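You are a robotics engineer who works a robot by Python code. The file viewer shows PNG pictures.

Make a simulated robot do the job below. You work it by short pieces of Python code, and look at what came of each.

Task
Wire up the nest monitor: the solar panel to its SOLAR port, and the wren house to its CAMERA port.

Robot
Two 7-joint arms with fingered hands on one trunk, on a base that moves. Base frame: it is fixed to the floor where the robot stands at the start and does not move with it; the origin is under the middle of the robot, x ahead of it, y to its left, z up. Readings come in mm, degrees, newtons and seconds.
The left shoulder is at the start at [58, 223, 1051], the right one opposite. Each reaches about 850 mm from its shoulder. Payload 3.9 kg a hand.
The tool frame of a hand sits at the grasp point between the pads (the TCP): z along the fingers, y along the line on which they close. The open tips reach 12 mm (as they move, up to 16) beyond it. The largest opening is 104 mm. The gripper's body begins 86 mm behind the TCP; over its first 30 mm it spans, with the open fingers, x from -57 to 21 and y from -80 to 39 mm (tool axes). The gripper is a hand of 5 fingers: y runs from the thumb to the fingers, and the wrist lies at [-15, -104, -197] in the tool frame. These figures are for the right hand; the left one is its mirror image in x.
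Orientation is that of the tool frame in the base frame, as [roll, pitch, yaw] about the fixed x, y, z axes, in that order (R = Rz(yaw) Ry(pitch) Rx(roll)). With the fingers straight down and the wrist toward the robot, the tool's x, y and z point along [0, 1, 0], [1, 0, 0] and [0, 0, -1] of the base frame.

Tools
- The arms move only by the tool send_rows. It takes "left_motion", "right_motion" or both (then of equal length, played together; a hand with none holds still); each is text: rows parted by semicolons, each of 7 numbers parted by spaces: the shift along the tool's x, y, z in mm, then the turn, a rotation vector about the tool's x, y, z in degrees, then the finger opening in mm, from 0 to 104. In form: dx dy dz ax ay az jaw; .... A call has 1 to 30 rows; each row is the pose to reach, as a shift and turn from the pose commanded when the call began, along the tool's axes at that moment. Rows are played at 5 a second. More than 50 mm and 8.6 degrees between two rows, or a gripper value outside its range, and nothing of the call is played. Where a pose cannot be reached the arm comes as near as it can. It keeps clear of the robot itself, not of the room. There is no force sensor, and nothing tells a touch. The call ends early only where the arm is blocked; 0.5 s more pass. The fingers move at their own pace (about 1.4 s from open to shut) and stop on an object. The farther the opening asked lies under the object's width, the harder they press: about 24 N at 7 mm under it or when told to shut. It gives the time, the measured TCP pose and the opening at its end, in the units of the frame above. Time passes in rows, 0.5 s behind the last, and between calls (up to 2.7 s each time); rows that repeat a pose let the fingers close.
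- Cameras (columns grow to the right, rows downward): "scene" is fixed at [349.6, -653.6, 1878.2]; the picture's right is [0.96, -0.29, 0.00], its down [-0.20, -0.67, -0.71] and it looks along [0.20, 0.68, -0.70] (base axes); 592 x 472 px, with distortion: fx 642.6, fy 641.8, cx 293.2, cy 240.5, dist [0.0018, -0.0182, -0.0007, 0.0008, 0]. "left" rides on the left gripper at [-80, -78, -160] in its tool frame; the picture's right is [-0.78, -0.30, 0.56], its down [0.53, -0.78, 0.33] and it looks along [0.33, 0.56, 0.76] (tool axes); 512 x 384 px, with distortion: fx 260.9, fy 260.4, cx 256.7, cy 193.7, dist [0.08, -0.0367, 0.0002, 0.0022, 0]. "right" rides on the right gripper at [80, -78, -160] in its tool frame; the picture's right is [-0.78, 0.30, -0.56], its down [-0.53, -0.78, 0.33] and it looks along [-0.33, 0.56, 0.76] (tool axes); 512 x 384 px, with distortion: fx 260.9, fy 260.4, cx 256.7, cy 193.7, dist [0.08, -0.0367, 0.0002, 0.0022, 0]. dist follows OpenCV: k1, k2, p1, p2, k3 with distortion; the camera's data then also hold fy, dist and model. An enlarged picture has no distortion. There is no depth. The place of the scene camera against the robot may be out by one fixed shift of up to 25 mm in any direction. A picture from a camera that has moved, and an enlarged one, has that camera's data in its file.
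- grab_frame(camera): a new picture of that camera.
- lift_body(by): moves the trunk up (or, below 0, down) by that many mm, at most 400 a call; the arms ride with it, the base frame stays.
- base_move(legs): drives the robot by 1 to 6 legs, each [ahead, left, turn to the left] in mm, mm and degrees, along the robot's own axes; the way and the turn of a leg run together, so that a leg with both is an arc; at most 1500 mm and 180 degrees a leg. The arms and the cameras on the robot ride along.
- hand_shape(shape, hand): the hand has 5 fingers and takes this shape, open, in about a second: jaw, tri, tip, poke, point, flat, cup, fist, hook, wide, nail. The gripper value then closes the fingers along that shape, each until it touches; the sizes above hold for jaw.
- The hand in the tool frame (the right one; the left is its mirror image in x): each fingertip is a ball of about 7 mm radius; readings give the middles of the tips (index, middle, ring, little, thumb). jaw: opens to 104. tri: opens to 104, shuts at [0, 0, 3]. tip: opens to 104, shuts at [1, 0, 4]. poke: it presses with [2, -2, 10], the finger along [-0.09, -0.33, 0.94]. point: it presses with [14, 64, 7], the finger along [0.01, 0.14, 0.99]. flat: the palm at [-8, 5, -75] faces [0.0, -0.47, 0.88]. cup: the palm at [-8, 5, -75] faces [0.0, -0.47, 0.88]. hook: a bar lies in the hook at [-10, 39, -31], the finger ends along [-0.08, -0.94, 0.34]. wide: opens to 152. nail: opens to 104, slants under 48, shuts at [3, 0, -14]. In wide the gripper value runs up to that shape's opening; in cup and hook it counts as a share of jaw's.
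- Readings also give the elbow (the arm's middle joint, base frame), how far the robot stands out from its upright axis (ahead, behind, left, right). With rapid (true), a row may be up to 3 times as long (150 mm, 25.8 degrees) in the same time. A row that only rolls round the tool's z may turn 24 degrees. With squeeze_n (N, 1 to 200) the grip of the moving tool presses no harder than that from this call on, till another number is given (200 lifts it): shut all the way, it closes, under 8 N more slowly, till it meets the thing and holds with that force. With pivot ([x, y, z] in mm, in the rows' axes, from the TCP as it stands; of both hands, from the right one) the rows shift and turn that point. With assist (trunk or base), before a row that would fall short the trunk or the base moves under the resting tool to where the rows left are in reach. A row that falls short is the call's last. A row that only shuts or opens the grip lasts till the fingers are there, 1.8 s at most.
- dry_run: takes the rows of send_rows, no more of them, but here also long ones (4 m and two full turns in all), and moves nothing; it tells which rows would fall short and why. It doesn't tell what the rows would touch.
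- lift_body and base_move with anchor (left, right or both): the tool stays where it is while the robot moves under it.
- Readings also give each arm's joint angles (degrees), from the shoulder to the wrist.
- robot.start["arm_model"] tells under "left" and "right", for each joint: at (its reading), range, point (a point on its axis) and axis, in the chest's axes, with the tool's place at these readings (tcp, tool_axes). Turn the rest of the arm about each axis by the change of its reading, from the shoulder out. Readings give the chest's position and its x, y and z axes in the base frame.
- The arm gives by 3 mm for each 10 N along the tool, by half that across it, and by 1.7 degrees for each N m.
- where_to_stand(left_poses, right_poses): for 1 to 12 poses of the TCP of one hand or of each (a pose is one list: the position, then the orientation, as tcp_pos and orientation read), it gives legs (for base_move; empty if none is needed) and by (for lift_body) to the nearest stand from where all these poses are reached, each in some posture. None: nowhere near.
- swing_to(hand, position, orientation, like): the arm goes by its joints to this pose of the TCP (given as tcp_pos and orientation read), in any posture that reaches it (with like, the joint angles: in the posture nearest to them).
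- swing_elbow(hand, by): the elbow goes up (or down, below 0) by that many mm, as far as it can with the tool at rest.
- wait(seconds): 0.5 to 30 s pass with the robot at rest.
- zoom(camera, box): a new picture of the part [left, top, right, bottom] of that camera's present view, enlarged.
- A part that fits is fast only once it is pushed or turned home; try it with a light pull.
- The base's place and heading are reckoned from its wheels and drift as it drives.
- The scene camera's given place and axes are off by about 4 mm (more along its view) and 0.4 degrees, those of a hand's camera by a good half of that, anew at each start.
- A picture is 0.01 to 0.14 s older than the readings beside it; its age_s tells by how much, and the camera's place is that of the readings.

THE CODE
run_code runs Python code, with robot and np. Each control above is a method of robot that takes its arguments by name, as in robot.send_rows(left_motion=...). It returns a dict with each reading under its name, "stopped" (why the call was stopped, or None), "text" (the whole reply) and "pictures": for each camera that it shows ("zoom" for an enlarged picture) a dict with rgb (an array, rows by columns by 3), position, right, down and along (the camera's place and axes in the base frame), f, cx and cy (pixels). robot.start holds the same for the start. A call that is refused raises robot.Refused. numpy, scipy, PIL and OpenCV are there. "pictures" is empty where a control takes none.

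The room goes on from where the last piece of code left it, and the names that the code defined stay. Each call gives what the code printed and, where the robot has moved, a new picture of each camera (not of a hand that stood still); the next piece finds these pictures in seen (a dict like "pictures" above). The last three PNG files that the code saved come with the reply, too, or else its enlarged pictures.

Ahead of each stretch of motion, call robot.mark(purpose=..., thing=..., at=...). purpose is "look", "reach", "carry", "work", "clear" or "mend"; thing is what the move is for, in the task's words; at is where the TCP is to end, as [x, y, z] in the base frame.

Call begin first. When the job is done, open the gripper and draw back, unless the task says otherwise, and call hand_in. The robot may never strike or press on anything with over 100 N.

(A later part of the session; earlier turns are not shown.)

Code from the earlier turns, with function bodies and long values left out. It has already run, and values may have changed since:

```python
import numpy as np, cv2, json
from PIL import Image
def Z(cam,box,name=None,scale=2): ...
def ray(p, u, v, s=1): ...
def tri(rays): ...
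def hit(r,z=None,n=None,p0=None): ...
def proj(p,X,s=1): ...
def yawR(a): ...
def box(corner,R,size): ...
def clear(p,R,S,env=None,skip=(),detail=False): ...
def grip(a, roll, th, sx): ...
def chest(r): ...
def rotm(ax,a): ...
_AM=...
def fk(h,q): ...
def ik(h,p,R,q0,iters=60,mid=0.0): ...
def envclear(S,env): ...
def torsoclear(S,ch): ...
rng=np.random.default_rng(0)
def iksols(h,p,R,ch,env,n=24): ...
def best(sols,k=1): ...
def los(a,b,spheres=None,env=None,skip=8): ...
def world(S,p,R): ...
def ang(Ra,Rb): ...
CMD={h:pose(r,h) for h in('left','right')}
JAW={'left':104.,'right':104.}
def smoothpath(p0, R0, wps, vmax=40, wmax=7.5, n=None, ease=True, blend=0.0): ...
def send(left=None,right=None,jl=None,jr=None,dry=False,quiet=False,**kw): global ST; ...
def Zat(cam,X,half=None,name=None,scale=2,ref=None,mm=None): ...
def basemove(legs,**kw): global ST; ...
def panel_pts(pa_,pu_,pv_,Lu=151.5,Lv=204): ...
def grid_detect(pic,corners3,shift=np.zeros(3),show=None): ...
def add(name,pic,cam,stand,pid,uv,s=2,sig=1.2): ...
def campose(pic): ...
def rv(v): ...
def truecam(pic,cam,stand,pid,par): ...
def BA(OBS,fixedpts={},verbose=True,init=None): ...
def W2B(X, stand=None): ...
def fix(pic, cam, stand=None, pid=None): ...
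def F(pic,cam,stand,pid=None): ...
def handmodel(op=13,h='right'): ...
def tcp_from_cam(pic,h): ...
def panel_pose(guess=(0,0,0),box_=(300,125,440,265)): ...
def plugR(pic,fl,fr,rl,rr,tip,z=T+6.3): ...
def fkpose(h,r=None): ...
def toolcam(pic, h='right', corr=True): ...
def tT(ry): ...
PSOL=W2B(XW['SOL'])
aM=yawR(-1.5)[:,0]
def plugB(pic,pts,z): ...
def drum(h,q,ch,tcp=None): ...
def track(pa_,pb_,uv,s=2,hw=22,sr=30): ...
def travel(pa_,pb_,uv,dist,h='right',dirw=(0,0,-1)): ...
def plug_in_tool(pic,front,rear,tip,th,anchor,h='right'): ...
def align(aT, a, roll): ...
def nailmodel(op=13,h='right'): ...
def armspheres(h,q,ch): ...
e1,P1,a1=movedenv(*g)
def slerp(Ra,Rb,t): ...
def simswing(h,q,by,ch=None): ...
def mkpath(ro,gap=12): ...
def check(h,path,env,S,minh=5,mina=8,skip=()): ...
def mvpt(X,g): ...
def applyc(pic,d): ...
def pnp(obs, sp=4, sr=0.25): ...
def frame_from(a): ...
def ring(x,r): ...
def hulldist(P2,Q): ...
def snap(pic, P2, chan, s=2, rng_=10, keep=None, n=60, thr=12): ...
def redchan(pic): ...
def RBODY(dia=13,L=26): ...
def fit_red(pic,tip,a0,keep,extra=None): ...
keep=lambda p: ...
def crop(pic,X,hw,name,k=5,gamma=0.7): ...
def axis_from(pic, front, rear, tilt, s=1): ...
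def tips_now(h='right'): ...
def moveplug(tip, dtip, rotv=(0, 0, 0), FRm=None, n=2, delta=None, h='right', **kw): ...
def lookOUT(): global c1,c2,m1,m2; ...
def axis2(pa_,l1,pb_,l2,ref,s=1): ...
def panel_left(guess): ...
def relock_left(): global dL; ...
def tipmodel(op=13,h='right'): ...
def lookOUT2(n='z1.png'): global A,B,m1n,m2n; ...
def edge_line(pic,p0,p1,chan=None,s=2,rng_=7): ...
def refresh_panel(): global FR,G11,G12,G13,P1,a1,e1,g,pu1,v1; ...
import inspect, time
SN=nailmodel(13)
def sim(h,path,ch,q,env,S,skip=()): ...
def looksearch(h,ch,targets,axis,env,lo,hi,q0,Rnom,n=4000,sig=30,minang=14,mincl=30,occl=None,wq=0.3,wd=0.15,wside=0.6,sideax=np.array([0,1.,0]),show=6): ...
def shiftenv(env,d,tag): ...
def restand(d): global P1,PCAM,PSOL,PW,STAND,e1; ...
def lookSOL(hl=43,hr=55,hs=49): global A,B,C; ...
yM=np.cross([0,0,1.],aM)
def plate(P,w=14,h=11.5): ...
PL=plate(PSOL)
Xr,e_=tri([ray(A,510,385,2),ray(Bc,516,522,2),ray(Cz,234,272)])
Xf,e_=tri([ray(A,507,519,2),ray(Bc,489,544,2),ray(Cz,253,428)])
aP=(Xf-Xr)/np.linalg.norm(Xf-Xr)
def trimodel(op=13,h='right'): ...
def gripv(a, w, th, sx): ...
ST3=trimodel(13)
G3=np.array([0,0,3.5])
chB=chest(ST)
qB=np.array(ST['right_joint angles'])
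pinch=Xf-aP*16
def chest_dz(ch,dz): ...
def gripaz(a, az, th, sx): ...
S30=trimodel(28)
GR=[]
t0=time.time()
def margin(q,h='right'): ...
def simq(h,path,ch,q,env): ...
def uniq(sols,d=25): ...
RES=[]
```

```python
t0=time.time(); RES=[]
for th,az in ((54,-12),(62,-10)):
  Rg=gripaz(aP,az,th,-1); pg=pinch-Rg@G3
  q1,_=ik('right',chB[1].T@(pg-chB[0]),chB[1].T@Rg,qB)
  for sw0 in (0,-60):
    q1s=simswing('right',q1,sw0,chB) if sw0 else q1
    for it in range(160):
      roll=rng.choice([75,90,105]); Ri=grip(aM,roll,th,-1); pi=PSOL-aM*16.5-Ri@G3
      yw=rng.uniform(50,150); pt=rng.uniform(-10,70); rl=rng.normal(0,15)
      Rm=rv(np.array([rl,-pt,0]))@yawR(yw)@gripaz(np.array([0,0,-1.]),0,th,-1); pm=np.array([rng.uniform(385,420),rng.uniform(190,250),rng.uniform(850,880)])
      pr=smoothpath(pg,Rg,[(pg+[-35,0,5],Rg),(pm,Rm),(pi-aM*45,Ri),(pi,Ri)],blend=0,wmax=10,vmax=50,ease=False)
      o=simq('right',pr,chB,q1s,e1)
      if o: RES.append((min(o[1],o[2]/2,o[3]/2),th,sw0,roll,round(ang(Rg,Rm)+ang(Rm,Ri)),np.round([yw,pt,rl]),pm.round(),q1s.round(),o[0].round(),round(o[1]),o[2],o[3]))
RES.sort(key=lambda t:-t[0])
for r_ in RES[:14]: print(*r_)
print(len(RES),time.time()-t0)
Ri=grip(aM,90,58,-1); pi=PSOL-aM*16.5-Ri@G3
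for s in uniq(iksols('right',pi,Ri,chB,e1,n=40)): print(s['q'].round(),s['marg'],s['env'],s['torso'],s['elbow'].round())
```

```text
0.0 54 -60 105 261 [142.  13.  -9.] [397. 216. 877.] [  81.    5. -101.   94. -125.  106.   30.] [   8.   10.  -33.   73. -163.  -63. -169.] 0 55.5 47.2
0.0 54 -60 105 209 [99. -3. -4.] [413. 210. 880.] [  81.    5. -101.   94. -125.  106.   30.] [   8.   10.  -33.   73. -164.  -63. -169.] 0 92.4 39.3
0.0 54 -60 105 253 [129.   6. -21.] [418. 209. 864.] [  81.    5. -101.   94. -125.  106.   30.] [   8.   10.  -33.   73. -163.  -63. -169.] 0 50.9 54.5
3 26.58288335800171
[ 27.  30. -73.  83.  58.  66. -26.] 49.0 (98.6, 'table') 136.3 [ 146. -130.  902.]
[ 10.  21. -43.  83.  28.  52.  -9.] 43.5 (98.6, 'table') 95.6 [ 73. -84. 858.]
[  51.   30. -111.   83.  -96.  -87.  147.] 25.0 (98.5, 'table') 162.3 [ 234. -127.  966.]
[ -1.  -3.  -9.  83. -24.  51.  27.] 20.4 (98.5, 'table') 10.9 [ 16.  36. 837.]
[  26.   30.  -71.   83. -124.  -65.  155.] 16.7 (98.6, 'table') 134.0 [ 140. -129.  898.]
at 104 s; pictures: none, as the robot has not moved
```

```python
def fkw(h,q,ch):
    p,R,_,_=fk(h,q); return ch[0]+ch[1]@p,ch[1]@R
th=58
Rg=gripaz(aP,-12,th,-1); pg=pinch-Rg@G3
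q1,_=ik('right',chB[1].T@(pg+[-50,0,5]-chB[0]),chB[1].T@Rg,qB); print(q1.round())
Ri=grip(aM,90,th,-1); pi=PSOL-aM*16.5-Ri@G3
for qs in ([51,30,-111,83,-96,-87,147],[35,30,-88,83,-112,-74,152]):
    q2,ok=ik('right',chB[1].T@(pi-aM*60-chB[0]),chB[1].T@Ri,qs); print(q2.round(),ok)
    W=[fkw('right',q1+(q2-q1)*t,chB) for t in np.linspace(0,1,9)]
    for p,R in W: print(p.round(),'z',R[:,2].round(2),'y',R[:,1].round(2),'plug',(R@Rg.T@aP).round(2))
    # same turns along a straight TCP line
    ts=np.linspace(0,1,25); Ws=[fkw('right',q1+(q2-q1)*t,chB) for t in ts]
    pr=[(Ws[0][0]+(Ws[-1][0]-Ws[0][0])*t,w[1]) for t,w in zip(ts,Ws)]
    print(sum(ang(a[1],b[1]) for a,b in zip(pr,pr[1:])))
    q=q1
    for i,(p,R) in enumerate(pr):
        q,ok=ik('right',chB[1].T@(p-chB[0]),chB[1].T@R,q)
        if i%3==0: print('   ',i,q.round(),ok)
```

```text
[  93.    2. -112.  103. -109.   97.   41.]
[  48.   32. -113.   92.  -99.  -90.  139.] True
[415. 237. 859.] z [ 0.57  0.18 -0.8 ] y [-0.2  -0.92 -0.34] plug [ 0.06  0.34 -0.94]
[389. 286. 800.] z [ 0.52  0.4  -0.76] y [-0.45 -0.63 -0.63] plug [ 0.05  0.69 -0.72]
[364. 335. 771.] z [ 0.51  0.54 -0.67] y [-0.7  -0.2  -0.69] plug [ 0.16  0.89 -0.42]
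[352. 375. 768.] z [ 0.53  0.62 -0.58] y [-0.83  0.26 -0.49] plug [ 0.37  0.92 -0.14]
[354. 396. 783.] z [ 0.57  0.66 -0.49] y [-0.79  0.6  -0.12] plug [0.6  0.8  0.04]
[370. 391. 807.] z [ 0.63  0.67 -0.41] y [-0.59  0.74  0.31] plug [0.8  0.59 0.11]
[392. 355. 832.] z [ 0.69  0.66 -0.3 ] y [-0.32  0.65  0.69] plug [0.93 0.35 0.09]
[409. 290. 853.] z [ 0.78  0.61 -0.17] y [-0.09  0.37  0.92] plug [0.99 0.15 0.04]
[407. 201. 867.] z [0.86 0.51 0.  ] y [-0.  0.  1.] plug [ 1.   -0.03  0.  ]
227.92581920925943
    0 [  93.    2. -112.  103. -109.   97.   41.] True
    3 [  89.   18. -103.  108. -106.   82.   45.] True
    6 [ 81.  32. -94. 109. -98.  66.  47.] True
    9 [ 70.  42. -86. 109. -85.  51.  47.] True
    12 [ 56.  48. -77. 107. -65.  38.  41.] True
    15 [ 36.  48. -61. 105. -41.  31.  28.] True
    18 [ 14.  40. -44. 103. -22.  32.  17.] True
    21 [ -1.  26. -31.  99.  -9.  38.  11.] True
    24 [ -7.  11. -25.  92.  -0.  49.   7.] True
[  31.   35.  -89.   92. -114.  -76.  143.] True
[415. 237. 859.] z [ 0.57  0.18 -0.8 ] y [-0.2  -0.92 -0.34] plug [ 0.06  0.34 -0.94]
[388. 295. 805.] z [ 0.52  0.41 -0.75] y [-0.45 -0.61 -0.65] plug [ 0.06  0.71 -0.7 ]
[367. 349. 782.] z [ 0.53  0.55 -0.65] y [-0.7  -0.15 -0.7 ] plug [ 0.19  0.9  -0.38]
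[358. 390. 783.] z [ 0.56  0.62 -0.55] y [-0.82  0.32 -0.48] plug [ 0.41  0.9  -0.1 ]
[366. 408. 799.] z [ 0.61  0.64 -0.47] y [-0.75  0.65 -0.09] plug [0.65 0.76 0.07]
[384. 398. 820.] z [ 0.66  0.64 -0.39] y [-0.54  0.77  0.35] plug [0.84 0.53 0.12]
[405. 357. 841.] z [ 0.72  0.63 -0.3 ] y [-0.27  0.65  0.71] plug [0.95 0.31 0.09]
[416. 289. 856.] z [ 0.79  0.59 -0.17] y [-0.07  0.36  0.93] plug [0.99 0.12 0.03]
[408. 201. 867.] z [ 0.86  0.51 -0.  ] y [0. 0. 1.] plug [ 1.   -0.03 -0.  ]
228.66512023142354
    0 [  93.    2. -112.  103. -109.   97.   41.] True
    3 [  88.   19. -102.  109. -107.   81.   46.] True
    6 [ 80.  33. -93. 111. -99.  64.  49.] True
    9 [ 69.  43. -85. 110. -86.  47.  48.] True
    12 [ 54.  49. -76. 108. -65.  34.  41.] True
    15 [ 32.  48. -59. 106. -40.  28.  27.] True
    18 [ 10.  38. -40. 104. -22.  30.  17.] True
    21 [ -3.  24. -29.  99. -11.  37.  11.] True
    24 [ -8.  10. -23.  92.  -2.  49.   9.] True
at 104 s; pictures: none, as the robot has not moved
```

```python
t0=time.time(); RES=[]
for ddx,ddy,ddz in ((0,0,0),(0,100,0),(0,200,0),(-60,100,0),(0,100,-100),(0,200,-100),(0,0,-100),(-60,200,0),(0,0,100),(0,100,100)):
  ch=(chB[0]+[ddx,ddy,ddz],chB[1]); out=[]
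  for sx,th,az,rolls in ((-1,58,-12,(-45,-60,-75,-90)),(-1,66,-10,(-60,-75,-90)),(1,52,15,(-90,-120))):
    Rg=gripaz(aP,az,th,sx); pg=pinch-Rg@G3
    sols=uniq(iksols('right',pg,Rg,ch,e1,n=14))[:6]
    q1,ok=ik('right',ch[1].T@(pg-ch[0]),ch[1].T@Rg,qB)
    if ok and sx<0: sols=[dict(q=q1,cur=1)]+sols
    for roll in rolls:
        Ri=grip(aM,roll,th,sx); pi=PSOL-aM*16.5-Ri@G3
        pr=smoothpath(pg,Rg,[(pg+[-35,0,0],slerp(Rg,Ri,0.2)),(pi-aM*45,Ri),(pi,Ri)],blend=0,wmax=12,vmax=50,ease=False)
        for s in sols:
            o=simq('right',pr,ch,s['q'],e1)
            if o: out.append((round(min(o[1],o[2]/2,o[3]/2)),'cur' if 'cur' in s else '',sx,th,roll,round(ang(Rg,Ri)),s['q'].round(),o[0].round(),round(o[1]),o[2],o[3]))
  out.sort(key=lambda t:-t[0]); print(ddx,ddy,ddz)
  for k in set((o[1],o[2],o[4]) for o in out):
      o=[o for o in out if (o[1],o[2],o[4])==k][0]
      if o[0]>=8: print('   ',*o)
print(time.time()-t0)
```

```text
0 0 0
    10  -1 66 -60 120 [ 102.    0. -122.   92.  -97.   80.   24.] [  85.   14. -113.  112. -153.   85.  152.] 10 63.8 104.1
    9 cur -1 66 -75 111 [  94.    5. -112.   92. -106.   90.   22.] [  76.   10. -106.  106. -154.   98.  135.] 9 65.0 102.2
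    12  -1 66 -90 103 [ 102.    0. -122.   92.  -97.   80.   24.] [  90.   -3. -124.   99. -137.   96.  140.] 12 69.1 100.5
    11 cur -1 58 -60 118 [  93.    2. -113.   93. -110.   93.   32.] [  75.   14.  -99.  108. -152.   93.  143.] 11 69.0 116.9
    17  -1 66 -75 111 [ 102.    0. -122.   92.  -97.   80.   24.] [  88.    5. -119.  106. -144.   91.  146.] 17 65.0 102.2
0 100 0
    8 cur -1 58 -75 110 [  96.   18. -117.  107. -115.   90.   31.] [  75.   25. -103.  114. -155.   99.  134.] 8 71.5 115.0
    11  1 52 -120 100 [  94.   51. -132.  105.   56.   21.  -29.] [ 29.  18. -79.  68.  73. 102. -96.] 11 102.4 82.9
0 200 0
    23  1 52 -90 116 [ 66.  68. -94.  99.  -9.  30.  24.] [  5.   9. -30.  81.  58.  80. -68.] 32 79.7 45.5
    10  -1 66 -60 120 [ 111.   29. -136.  112.   71.  -69. -162.] [  83.   54. -114.  127.   14.  -68.  -42.] 10 63.9 122.9
    10  -1 66 -90 103 [ 111.   29. -136.  112.   71.  -69. -162.] [  85.   37. -122.  120.   19.  -93.  -52.] 10 69.2 100.5
    34  1 52 -120 100 [ 66.  68. -94.  99.  -9.  30.  24.] [  7.  17. -33.  73.  42.  80. -75.] 34 102.4 85.0
    10  -1 66 -75 111 [ 111.   29. -136.  112.   71.  -69. -162.] [  84.   45. -118.  124.   16.  -81.  -47.] 10 65.0 108.7
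-60 100 0
    11  -1 58 -60 118 [  98.   15. -120.   94. -111.   83.   22.] [  78.   30. -101.  107. -151.   79.  136.] 11 69.0 168.5
    10 cur -1 58 -75 110 [  95.   17. -116.   94. -114.   86.   21.] [  77.   24. -101.  102. -153.   91.  128.] 10 71.5 171.0
    12  -1 58 -90 102 [  98.   15. -120.   94. -111.   83.   22.] [  81.   15. -112.   96. -149.   97.  126.] 12 76.7 160.2
    8  -1 58 -45 128 [  98.   15. -120.   94. -111.   83.   22.] [  75.   38.  -95.  111. -152.   67.  140.] 8 64.8 168.7
    9 cur -1 58 -60 118 [  95.   17. -116.   94. -114.   86.   21.] [  74.   31.  -96.  107. -153.   80.  132.] 9 69.0 172.3
    12  -1 58 -75 110 [  98.   15. -120.   94. -111.   83.   22.] [  80.   23. -106.  102. -150.   89.  131.] 12 71.5 167.0
    10 cur -1 58 -90 102 [  95.   17. -116.   94. -114.   86.   21.] [  78.   17. -107.   96. -153.   99.  123.] 10 76.7 160.7
0 100 -100
    14  1 52 -90 116 [ 75.  63. -89. 114. -51.  17.  77.] [  25.   14.  -62.   93. -102.  -97.   82.] 14 79.7 53.2
    11  -1 58 -60 118 [ 116.   17. -122.  111.  -97.   85.   28.] [ 103.   30. -112.  125. -134.   83.  149.] 11 69.0 112.1
    10  -1 58 -90 102 [ 116.   17. -122.  111.  -97.   85.   28.] [ 105.   13. -121.  116. -127.  100.  140.] 10 76.7 109.4
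    10 cur -1 66 -75 111 [ 107.   24. -109.  109. -100.   94.   16.] [  90.   30. -103.  126. -145.   98.  130.] 10 65.0 97.5
    11 cur -1 58 -60 118 [ 106.   21. -110.  111. -104.   96.   26.] [  89.   34.  -96.  125. -139.   92.  139.] 11 69.0 112.2
    14  1 52 -120 100 [ 75.  63. -89. 114. -51.  17.  77.] [  33.   26.  -77.   92. -104.  -94.   69.] 14 102.4 83.6
    15  -1 58 -75 110 [ 116.   17. -122.  111.  -97.   85.   28.] [ 105.   21. -116.  121. -130.   92.  145.] 15 71.5 110.4
0 200 -100
    19  1 52 -120 100 [ 69.  74. -82. 108. -29.  32.  52.] [ -0.  15. -21.  97.  38.  59. -79.] 19 102.4 71.8
0 0 -100
    20  -1 58 -60 118 [ 109.    2. -112.   97.   85.  -92. -150.] [ 100.   13. -106.  114.   50.  -89.  -28.] 20 69.0 112.3
    17  -1 58 -45 128 [ 109.    2. -112.   97.   85.  -92. -150.] [  96.   21. -101.  119.   44.  -82.  -23.] 17 64.9 106.6
    8  -1 58 -90 102 [ 109.    2. -112.   97.   85.  -92. -150.] [ 102.   -4. -116.  101.   60. -102.  -40.] 8 76.8 109.5
    8 cur -1 66 -75 111 [ 104.    7. -105.   96.  -97.   97.   19.] [  93.   10. -104.  113. -138.  100.  137.] 8 65.0 97.7
    14  -1 58 -75 110 [ 109.    2. -112.   97.   85.  -92. -150.] [ 102.    4. -111.  107.   56.  -96.  -34.] 14 71.5 110.6
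    15 cur -1 66 -60 120 [ 104.    7. -105.   96.  -97.   97.   19.] [  90.   18.  -99.  119. -143.   93.  142.] 15 63.8 99.6
    16 cur -1 58 -45 128 [ 103.    5. -106.   97. -101.   99.   29.] [  86.   22.  -91.  119. -141.   88.  150.] 16 64.8 106.6
-60 200 0
    8  -1 58 -60 118 [ 102.   29. -127.  101. -116.   76.   18.] [  80.   47. -104.  113. -152.   68.  131.] 8 69.0 183.1
    9  -1 58 -45 128 [ 102.   29. -127.  101. -116.   76.   18.] [  78.   54.  -99.  114. -150.   54.  134.] 9 64.8 190.4
    18  1 52 -120 100 [ 61.  59. -82.  86. -20.  37.  35.] [ 12.   1.  -8.  61.  15.  73. -57.] 24 102.4 36.1
    10 cur -1 58 -45 128 [  97.   32. -120.  101. -119.   81.   15.] [  72.   54.  -92.  114. -150.   56.  130.] 10 64.8 190.4
0 0 100
    9  -1 58 -60 118 [  60.    5.  -91.   83.   34. -104. -163.] [ 33.  10. -67.  96.  -9. -87. -68.] 9 69.0 73.2
    9  -1 58 -45 128 [  60.    5.  -91.   83.   34. -104. -163.] [ 27.  14. -59. 103.  -6. -76. -66.] 9 64.9 56.5
    9  -1 58 -75 110 [  60.    5.  -91.   83.   34. -104. -163.] [ 38.   5. -75.  88. -11. -96. -71.] 9 71.5 67.3
0 100 100
    10  -1 66 -60 120 [  78.   20. -111.   96.   54.  -86. -162.] [ 47.  34. -87. 109.  -1. -75. -53.] 10 63.9 106.8
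    10  -1 58 -90 102 [  94.    6. -137.   97. -115.   71.   40.] [  74.    9. -125.   93. -152.   95.  142.] 10 76.7 118.5
    10  -1 66 -75 111 [  78.   20. -111.   96.   54.  -86. -162.] [ 51.  28. -94. 105.  -0. -87. -59.] 10 65.1 105.5
12.610238313674927
at 104 s; pictures: none, as the robot has not moved
```

```python
OFF=np.array([-0.9,-4.4,1.9])
TH=64; Rg=gripaz(aP,-10,TH,-1); pg=pinch-Rg@G3-OFF
robot.mark(purpose='mend',thing='red plug that slipped and hangs by its cable',at=pg.round().tolist())
p0,R0=CMD['right']; pre=pg+[-42,-4,18]
pr=smoothpath(p0,R0,[(p0+[-22,0,6],slerp(R0,Rg,0.1)),(pre,Rg)],vmax=20,blend=0.6)
plugenv=dict(plug=box(Xf+aP*9-frame_from(-aP)@np.array([0,7,7]),frame_from(-aP),(48,14,14)))
print(min(clear(p+OFF,R,nailmodel(10),plugenv)[0] for p,R in pr), clear(pre+OFF,Rg,trimodel(104),{**e1,**plugenv}))
if check('right',pr,e1,SN):
    send(right=pr,jr=list(np.linspace(8,45,len(pr))))
    r=robot.hand_shape(shape='tri',hand='right'); ST=r; JAW['right']=104; print(r['right_fingertips'],r['right_opening'])
q=np.array(ST['right_joint angles']); chB=chest(ST)
for by in (0,30,60,90):
    qs=simswing('right',q,by,chB) if by else q
    for roll in (-60,-70,-80):
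        Ri=grip(aM,roll,TH,-1); pi=PSOL-aM*16.5-Ri@G3-OFF
        pr=smoothpath(pre,Rg,[(pg,Rg),(pg+[-35,0,0],slerp(Rg,Ri,0.2)),(pi-aM*45,Ri),(pi,Ri)],blend=0,wmax=10,vmax=50,ease=False)
        o=simq('right',pr,chB,qs,e1); print(by,roll,o and (o[0].round(),round(o[1]),o[2:]))
```

```text
17.7 (31.1, 'table', [8.0, 59.0, 3.0])
check right True n 5 ik True hand (29.4, 'monitor', [83.0, -86.0, -168.0], 0) arm (75.9, 'roof', 4) margin 21 torso 138.6 q_end [  95.    5. -111.  102. -106.   94.   32.] elbow [ 346.   11. 1174.]
right t 105.9 pos [426.6 237.1 870.3] err [ 2.36 -0.04  0.06] ang err [-0.05 -0.02 -0.1 ] open 43.1 q [95.2, 4.3, -111.4, 101.2, -105.7, 93.5, 32.1] elbow [346.8, 9.7, 1177.8]
["right joints allow a turn about the tool's z of: [210.0, -100.0]"]
[[7.8, 58.1, 3.4], [-8.8, 51.9, 5.3], [-24.5, -7.3, -56.1], [-35.2, -9.0, -61.1], [0.8, -58.0, 1.0]] 96.3
0 -60 (array([  73.,   16., -101.,  110., -159.,   91.,  141.]), 4, (39.3, 102.7))
0 -70 (array([  75.,   11., -104.,  105., -155.,   96.,  138.]), 8, (38.5, 103.5))
0 -80 (array([  77.,    6., -108.,  101., -151.,  101.,  134.]), 8, (39.3, 106.1))
30 -60 (array([  80.,   14., -108.,  110., -154.,   87.,  148.]), 9, (39.3, 102.7))
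30 -70 (array([  82.,    9., -112.,  105., -149.,   92.,  145.]), 15, (38.5, 103.5))
30 -80 (array([  84.,    3., -116.,  101., -144.,   96.,  141.]), 12, (39.3, 106.1))
60 -60 (array([  87.,   11., -116.,  110., -149.,   83.,  155.]), 12, (39.3, 102.7))
60 -70 (array([  90.,    5., -120.,  105., -143.,   87.,  152.]), 15, (38.5, 103.5))
60 -80 (array([  91.,   -1., -123.,  101., -137.,   91.,  148.]), 18, (39.3, 106.1))
90 -60 (array([  96.,    7., -125.,  110., -144.,   78.,  164.]), 4, (39.3, 102.7))
90 -70 (array([  98.,   -0., -128.,  105., -136.,   80.,  160.]), 7, (38.5, 103.5))
90 -80 (array([  99.,   -7., -132.,  101., -129.,   83.,  155.]), 11, (39.3, 105.2))
at 107 s; pictures: scene, right
```

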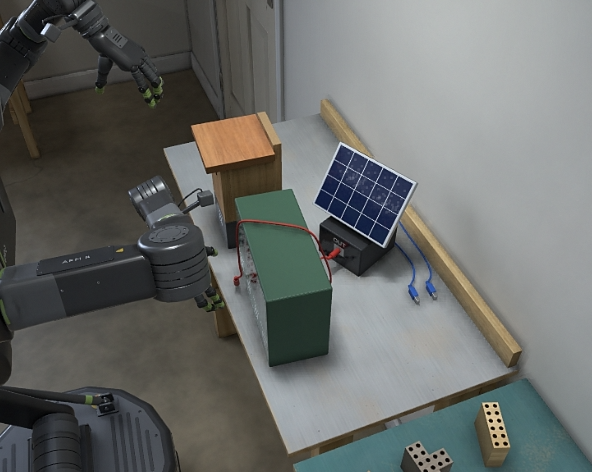

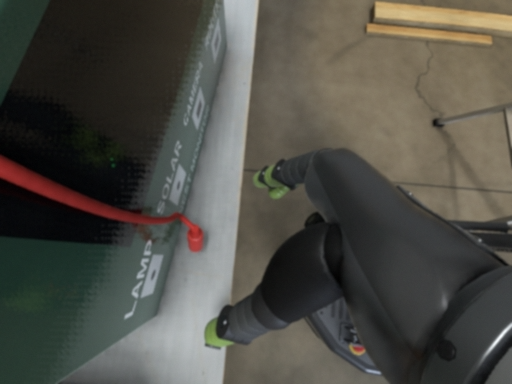

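```python
r=robot.swing_elbow(hand='right',by=52); ST=r; print(r['right_joint angles'],r['right_tcp_pos'],r['right_opening'],r['right_fingertips'])
hov=pg+[-20,0,3]
pr=smoothpath(*CMD['right'],[(hov,Rg)],n=7)
if check('right',[(p+OFF,R) for p,R in pr],{**e1},trimodel(45)): send(right=pr,jr=[85,65,45,30,26,26,26],squeeze_n=12)
print(ST['right_fingertips'],tips_now())
A=fix(Zat('left',Xr+[-8,-10,0],43,'z1.png'),'left'); B=fix(Zat('right',Xr+[0,-8,-5],75,'z2.png'),'right')
C=fix(Z('scene',[190,245,288,323],'z3.png'),'scene')
```

```text
[105.1, -0.5, -121.5, 101.4, -97.0, 81.9, 34.5] [426.0, 237.7, 870.1] 98.0 [[8.6, 58.4, 2.6], [-9.3, 59.8, 3.3], [-24.5, -7.3, -56.1], [-35.2, -9.0, -61.1], [0.6, -58.6, 2.0]]
check right True n 7 ik True hand (13.7, 'table', [-9.0, 28.0, 4.0], 6) arm (57.7, 'roof', 6) margin 22 torso 123.6 q_end [ 103.   -1. -123.   96.  -98.   80.   31.] elbow [ 340.   40. 1218.]
right t 112.6 pos [448.1 242.2 855.7] err [1.86 1.06 0.46] ang err [ 0.18 -0.21 -0.28] open 25.3 q [99.7, 0.2, -119.3, 95.5, -101.1, 84.2, 30.2] elbow [345.2, 33.2, 1198.2]
["right joints allow a turn about the tool's z of: [210.0, -100.0]"]
[[9.5, 18.9, 3.8], [-8.8, 19.9, 3.7], [-24.5, -7.3, -56.1], [-36.4, -8.0, -61.9], [-0.2, -17.9, 3.5]] [[  9.93  17.3    5.4 ]
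 [ -7.99  19.04   5.38]
 [-24.13  -7.71 -54.52]
 [-34.93  -8.87 -60.54]
 [  0.96 -18.73   4.33]]
at 113 s; pictures: scene, right, z1.png, z2.png, z3.png
```

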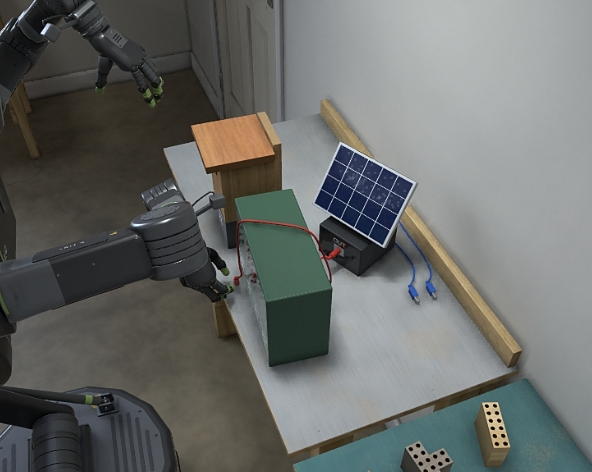

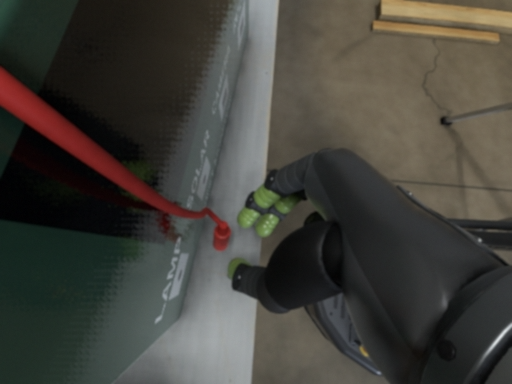

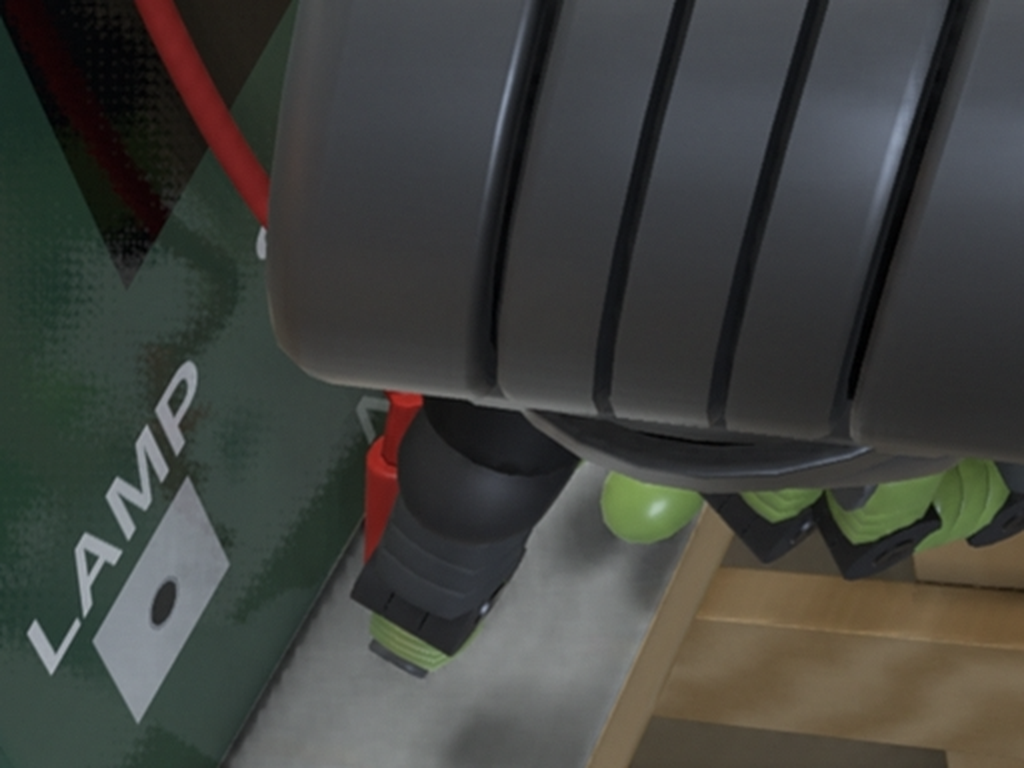

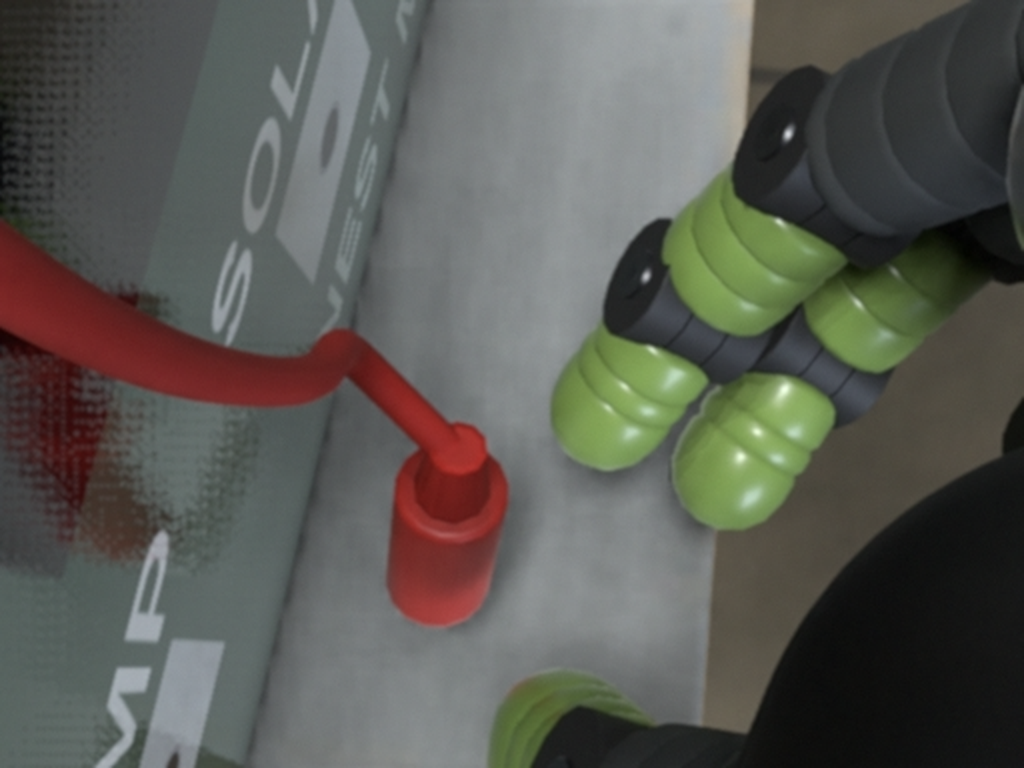

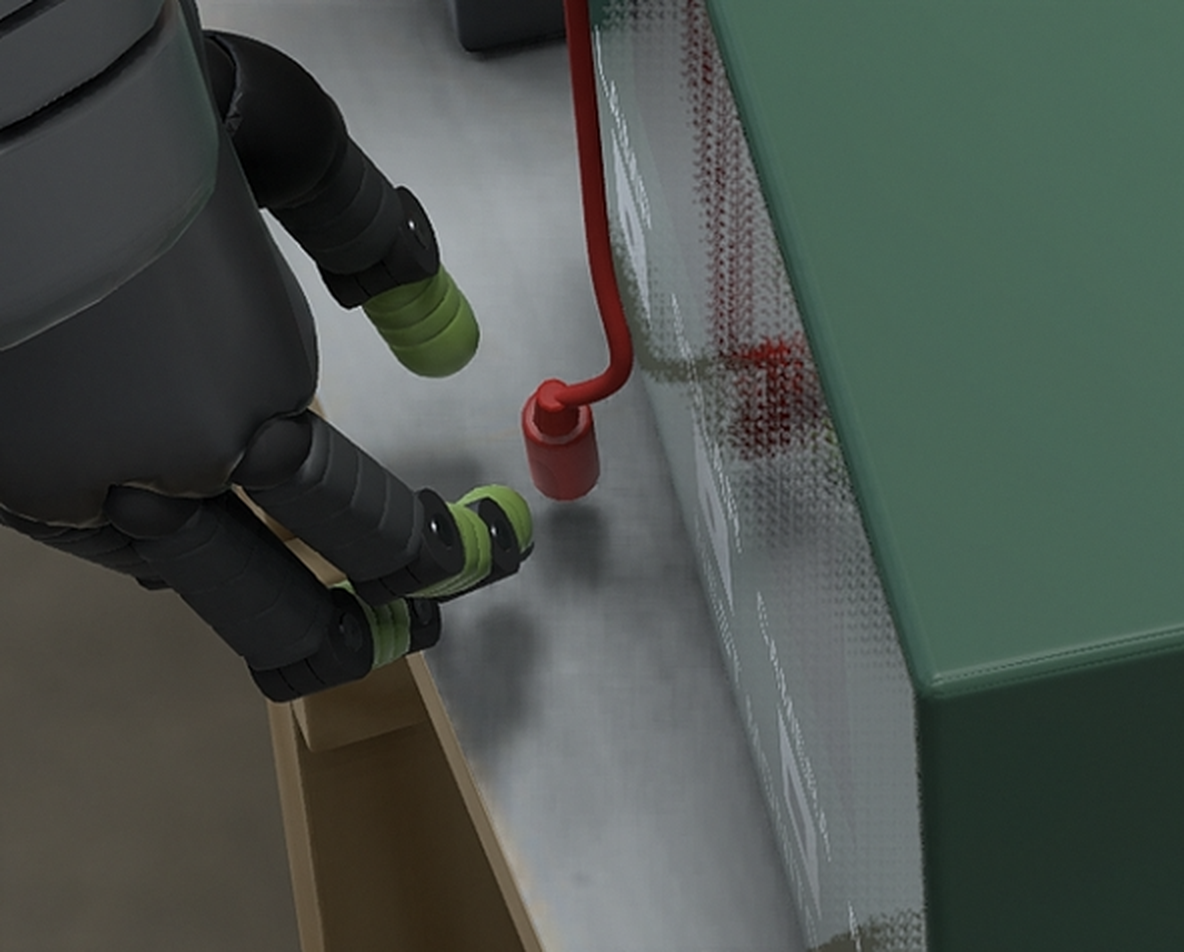

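```python
PLAMP=PSOL+yM*68.3; PLL=plate(PLAMP)
dR=pnp([(B,X_,np.array(u),2,2.) for X_,u in ((PSOL,(329,136)),(PL['tl'],(278,236)),(PL['bl'],(314,283)),(PL['br'],(371,52)),(PLL['tr'],(171,640)),(PLL['br'],(225,642)),(Xr,(451,488)),(Xf,(439,574)))],sp=5,sr=0.3)
Bc=applyc(B,dR)
print('scene plug',proj(C,np.array([Xr,Xf,PSOL]),2))
Xr2,e_=tri([ray(Bc,451,488,2),ray(C,559,419,2)]);print(Xr2,e_)
Xf2,e_=tri([ray(Bc,439,574,2),ray(C,568,473,2)]);print(Xf2,e_)
ti,e_=tri([ray(Bc,604,415,2),ray(C,497,521,2)]);print('index',ti,e_)
tt,e_=tri([ray(Bc,556,738,2),ray(C,437,335,2)]);print('thumb',tt,e_)
pc,Rc=tcp_from_cam(robot.grab_frame(camera='right')['pictures']['right'],'right'); pc=pc+dR[:3]
print('tcp',pc,'OFF',pc-CMD['right'][0],'tips in tool',(ti-pc)@Rc,(tt-pc)@Rc)
tm=hit(ray(Bc,729,474,2),n=Rc[:,2],p0=ti); print('middle',(tm-pc)@Rc)
mid=((ti+tm)/2+tt)/2; a2=(Xf2-Xr2)/np.linalg.norm(Xf2-Xr2); print('mid',mid,'target',Xf2-a2*16,'shift',Xf2-a2*16-mid,'axis tool',a2@Rc)
```

```text
corr [-2.71 -4.82  2.8  -0.05  0.24 -0.48] res [-0.7  1.  -0.5  0.  -0.9  0.2  0.   0.9 -0.1 -0.3 -2.4  0.1  2.5 -1.5  2.4 -0.4]
scene plug [[551.67 420.84]
 [558.49 474.25]
 [710.73 511.29]]
[467.39 234.68 859.74] [0.4, 0.4]
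[469.19 243.07 835.66] [0.6, 0.6]
index [452.89 222.73 850.76] [0.6, 0.6]
thumb [451.18 258.23 861.8 ] [0.3, 0.3]
tcp [445.2  238.3  857.51] OFF [-1.04 -2.84  2.27] tips in tool [ 8.54 15.48  5.89] [  0.84 -20.87   3.86]
middle [-9.97 18.11  5.89]
mid [447.96 241.28 854.13] target [468.06 237.82 850.73] shift [20.1  -3.46 -3.4 ] axis tool [-0.43  0.01  0.9 ]
at 113 s; pictures: none, as the robot has not moved
```

```python
OFF=pc-CMD['right'][0]
p0,R0=CMD['right']; pg=p0+[20.1,-2.0,-2.8]
pr=smoothpath(p0,R0,[(pg,R0)],n=4)+[(pg,R0)]*2
send(right=pr,jr=[26]*5+[0],squeeze_n=15)
print(ST['right_fingertips'])
B=fix(Z('right',[191,180,319,276],'z2.png'),'right')
C=fix(Z('scene',[190,245,288,323],'z3.png'),'scene')
```

```text
right t 115.3 pos [469.6 238.7 852.5] err [ 3.26 -0.44  0.06] ang err [ 0.18 -0.21 -0.18] open 7.3 q [99.1, 0.6, -119.6, 91.9, -101.4, 83.2, 26.6] elbow [346.6, 31.0, 1196.7]
["right joints allow a turn about the tool's z of: [210.0, -100.0]"]
[[8.8, 10.2, 4.7], [-9.2, 5.1, 3.2], [-25.8, -6.4, -58.0], [-37.2, -8.4, -63.4], [0.7, -9.7, 1.7]]
at 116 s; pictures: scene, right, z2.png, z3.png
```

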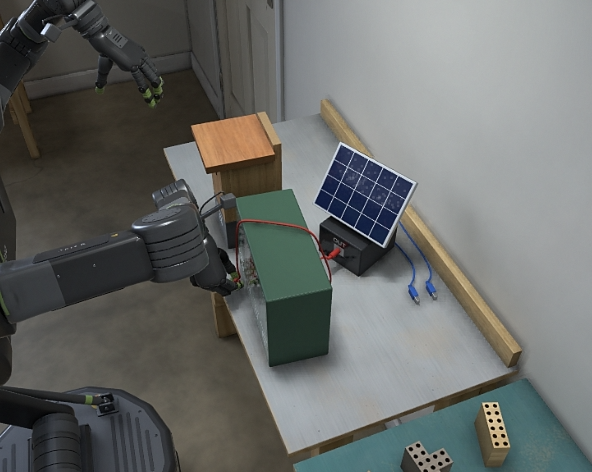

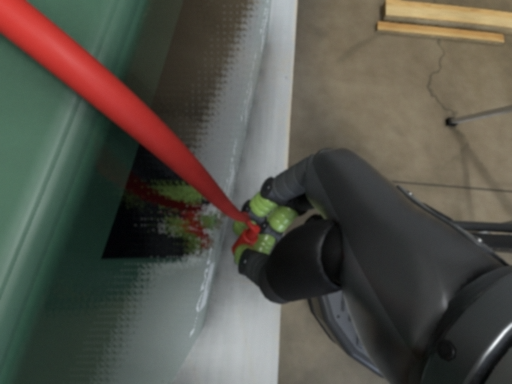

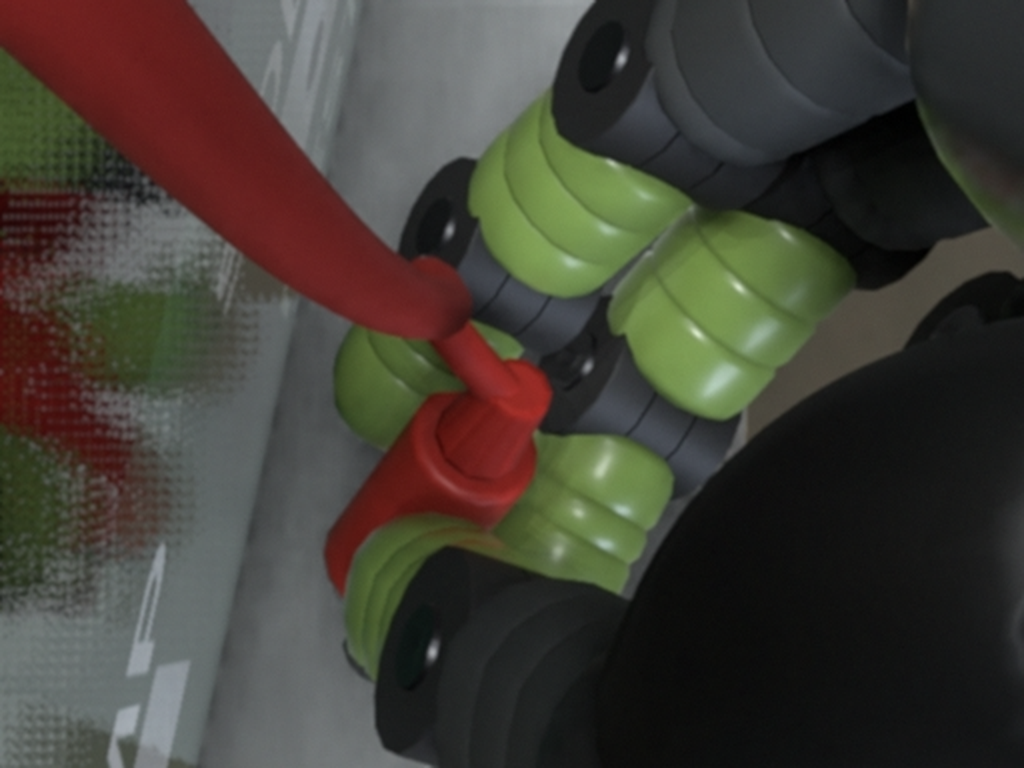

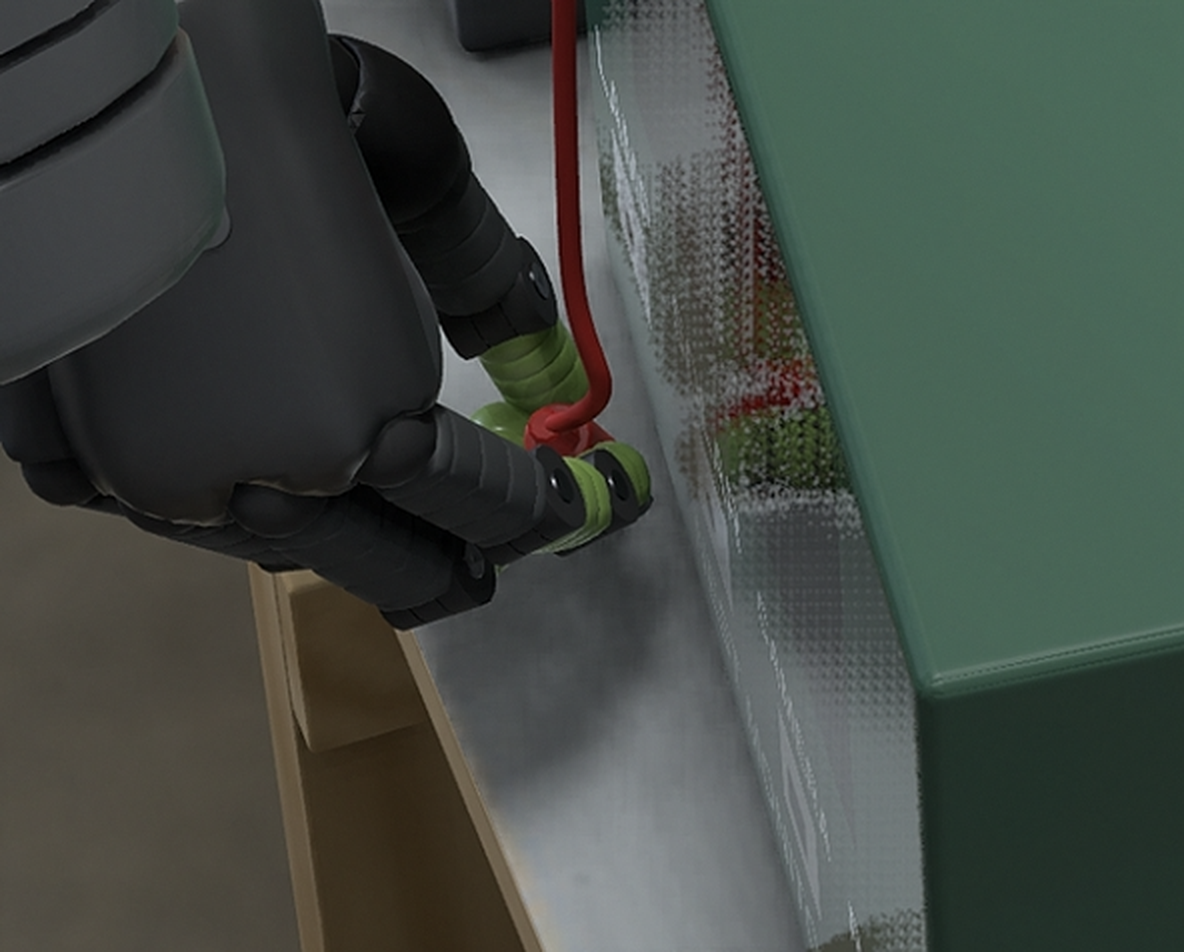

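```python
Bc=applyc(B,dR); pc,Rc=tcp_from_cam(robot.grab_frame(camera='right')['pictures']['right'],'right'); pc=pc+dR[:3]; Rc=Rc
print('OFF',pc-CMD['right'][0])
def redmodel(tip,a):
    Fm=frame_from(a); R_=[ring(0,1.2),ring(-2,2.75),ring(-9,2.75),ring(-9,6.1),ring(-34.3,6.1),ring(-34.3,4.3),ring(-46.3,3.1)]
    return tip+np.vstack([r[::3] for r in R_])@Fm.T
def overlay(pic,X,name,s=2,col=(255,255,0)):
    im=np.array(Image.fromarray(pic['rgb']).resize((pic['rgb'].shape[1]*s,pic['rgb'].shape[0]*s),Image.LANCZOS))
    for u in proj(pic,X,s): cv2.circle(im,(int(round(u[0])),int(round(u[1]))),1,col,-1)
    Image.fromarray(im).save(name)
Xr3,e_=tri([ray(Bc,475,460,2),ray(C,554,433,2)]);print(Xr3,e_,(Xr3-pc)@Rc)
Xf3,e_=tri([ray(Bc,378,572,2),ray(C,592,452,2)]);print(Xf3,e_,(Xf3-pc)@Rc)
a3=(Xf3-Xr3); print(np.linalg.norm(a3)); a3/=np.linalg.norm(a3); print(a3@Rc)
overlay(Bc,redmodel(Xr3+a3*34.3,a3),'z2.png'); Cz=crop(C,Xr3,50,'z3.png',k=10,gamma=0.8); overlay(Cz,redmodel(Xr3+a3*34.3,a3),'z3.png',1)
A=fix(Zat('left',Xr3,43,'z1.png'),'left')
```

```text
OFF [-0.92 -3.83  2.58]
[466.28 232.97 858.42] [0.2, 0.2] [ 2.86  0.85 -2.98]
[473.93 243.89 838.94] [0.6, 0.6] [-1.99 -3.82 19.64]
23.602343345504572
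[-0.21 -0.2   0.96]
at 116 s; pictures: z2.png, z3.png, z1.png
```

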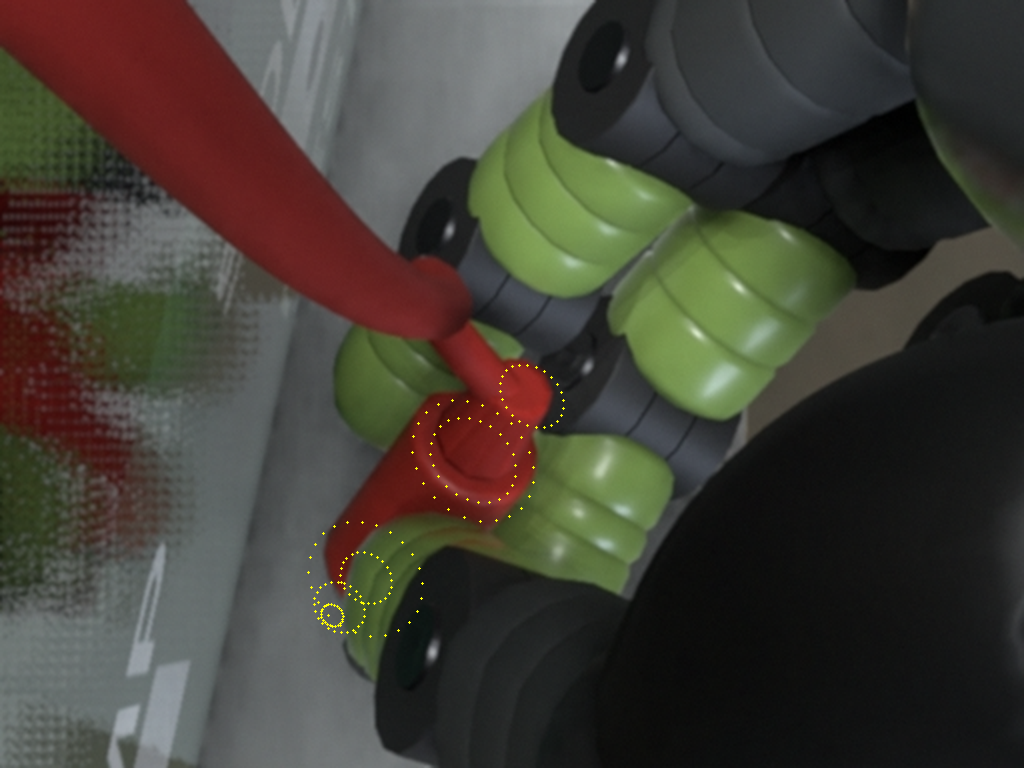

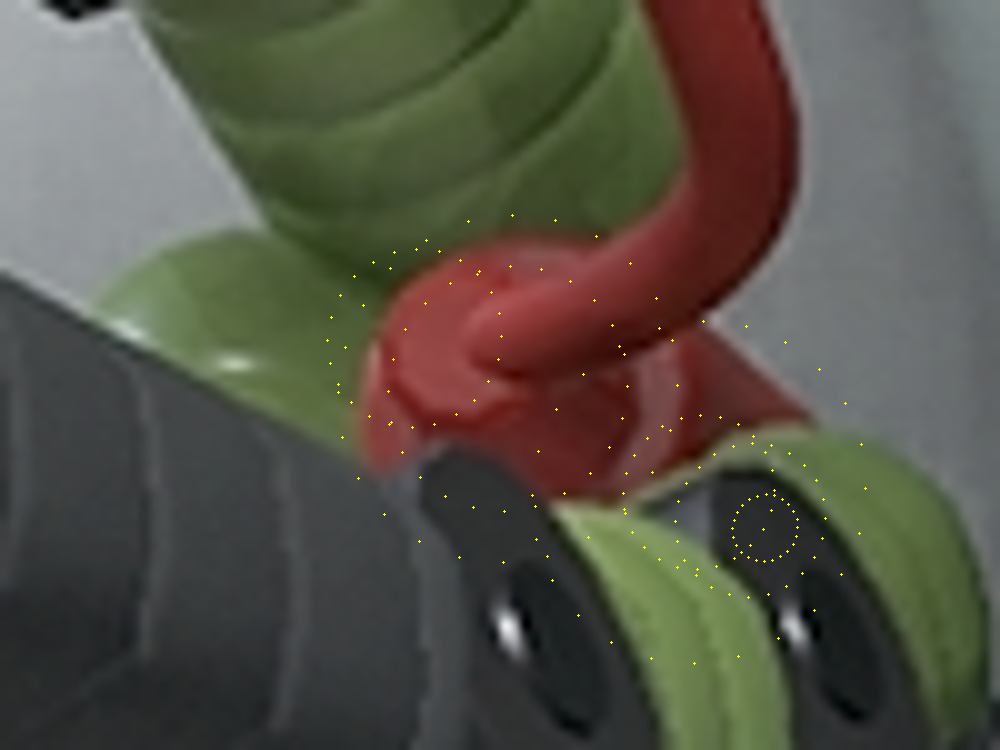

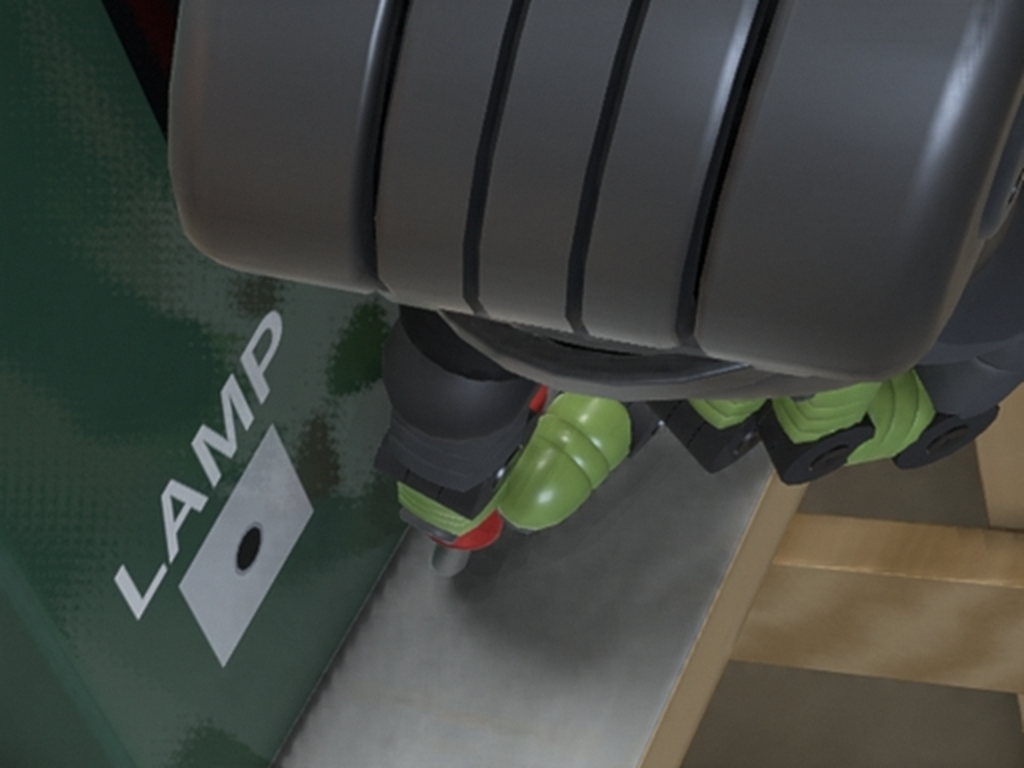

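```python
print(proj(A,PLAMP,2))
Xr3,e_=tri([ray(Bc,475,460,2),ray(C,557,435,2)]);print(Xr3,e_)
Xf3,e_=tri([ray(Bc,385,562,2),ray(A,465,520,2)]);print(Xf3,e_,proj(C,Xf3,2))
a3=(Xf3-Xr3); print(np.linalg.norm(a3)); a3/=np.linalg.norm(a3); aT=a3@Rc; tipT=(Xr3+a3*34.3-pc)@Rc; print(aT,tipT,proj(A,Xr3+a3*33.5,2))
OFF=pc-CMD['right'][0]
def minrot(a,b):
    ax=np.cross(a,b); return rotm(ax/np.linalg.norm(ax),np.arccos(np.clip(a@b,-1,1)))
p0,R0=CMD['right']; chB=chest(ST); q=np.array(ST['right_joint angles']); S3=trimodel(8)
Rmin=minrot(R0@aT,aM)@R0
for rr in (-20,0,10,20,30,40,50):
    Ri=rv(aM*rr)@Rmin; pi=PSOL+aM*9-Ri@tipT-OFF
    pr=smoothpath(p0,R0,[(p0+[-30,0,-5],slerp(R0,Ri,0.2)),(pi-aM*45,Ri),(pi,Ri)],blend=0,wmax=10,vmax=50,ease=False)
    o=simq('right',pr,chB,q,e1)
    cl=los(A['position'],PSOL-aM*2,np.vstack([world(S3,pi+OFF-aM*15,Ri),armspheres('right',o[0],chB)[0]])) if o else None
    cs=los(C['position'],PSOL-aM*2,np.vstack([world(S3,pi+OFF-aM*15,Ri),armspheres('right',o[0],chB)[0]])) if o else None
    print(rr,round(ang(R0,Ri)),'y',Ri[:,1].round(2),o and (o[0].round(),round(o[1]),o[2:]),clear(pi+OFF,Ri,S3,e1),cl,cs)
```

```text
[[250.84 549.46]]
[466.51 232.89 857.87] [0.4, 0.4]
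[473.   243.01 838.2 ] [0.2, 0.2] [[585.04 460.12]]
23.055121728932605
[-0.25 -0.16  0.96] [-5.59 -4.39 30.37] [[447.75 572.01]]
-20 77 y [-0.18 -0.96 -0.23] None (-11.1, 'table', [-45.0, 15.0, -33.0]) None None
0 74 y [-0.18 -0.82 -0.54] None (-13.1, 'table', [-45.0, 15.0, -33.0]) None None
10 75 y [-0.18 -0.71 -0.68] (array([  86.,  -18., -136.,   80., -122.,  108.,  104.]), 1, (71.7, 93.8)) (-9.5, 'table', [-45.0, 15.0, -33.0]) 16.65618384339066 25.096623888065764
20 77 y [-0.17 -0.59 -0.79] (array([  87.,  -14., -131.,   85., -124.,  105.,  110.]), 5, (70.7, 101.6)) (-3.7, 'table', [-45.0, 15.0, -33.0]) 16.32993135037271 24.6907080791948
30 79 y [-0.17 -0.44 -0.88] (array([  89.,   -9., -127.,   91., -127.,  101.,  115.]), 9, (69.7, 109.0)) (3.1, 'table', [-45.0, 16.0, -47.0]) 16.13154779509861 24.28480527534715
40 83 y [-0.17 -0.28 -0.95] (array([  89.,   -4., -123.,   96., -131.,   97.,  120.]), 12, (65.7, 106.4)) (6.1, 'table', [-10.0, 34.0, -34.0]) 16.197433620574106 23.89148591323769
50 88 y [-0.16 -0.11 -0.98] (array([  89.,    1., -120.,  101., -135.,   93.,  124.]), 16, (65.0, 105.4)) (7.9, 'table', [-10.0, 34.0, -34.0]) 16.455747478304637 23.523399536911867
at 116 s; pictures: none, as the robot has not moved
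```

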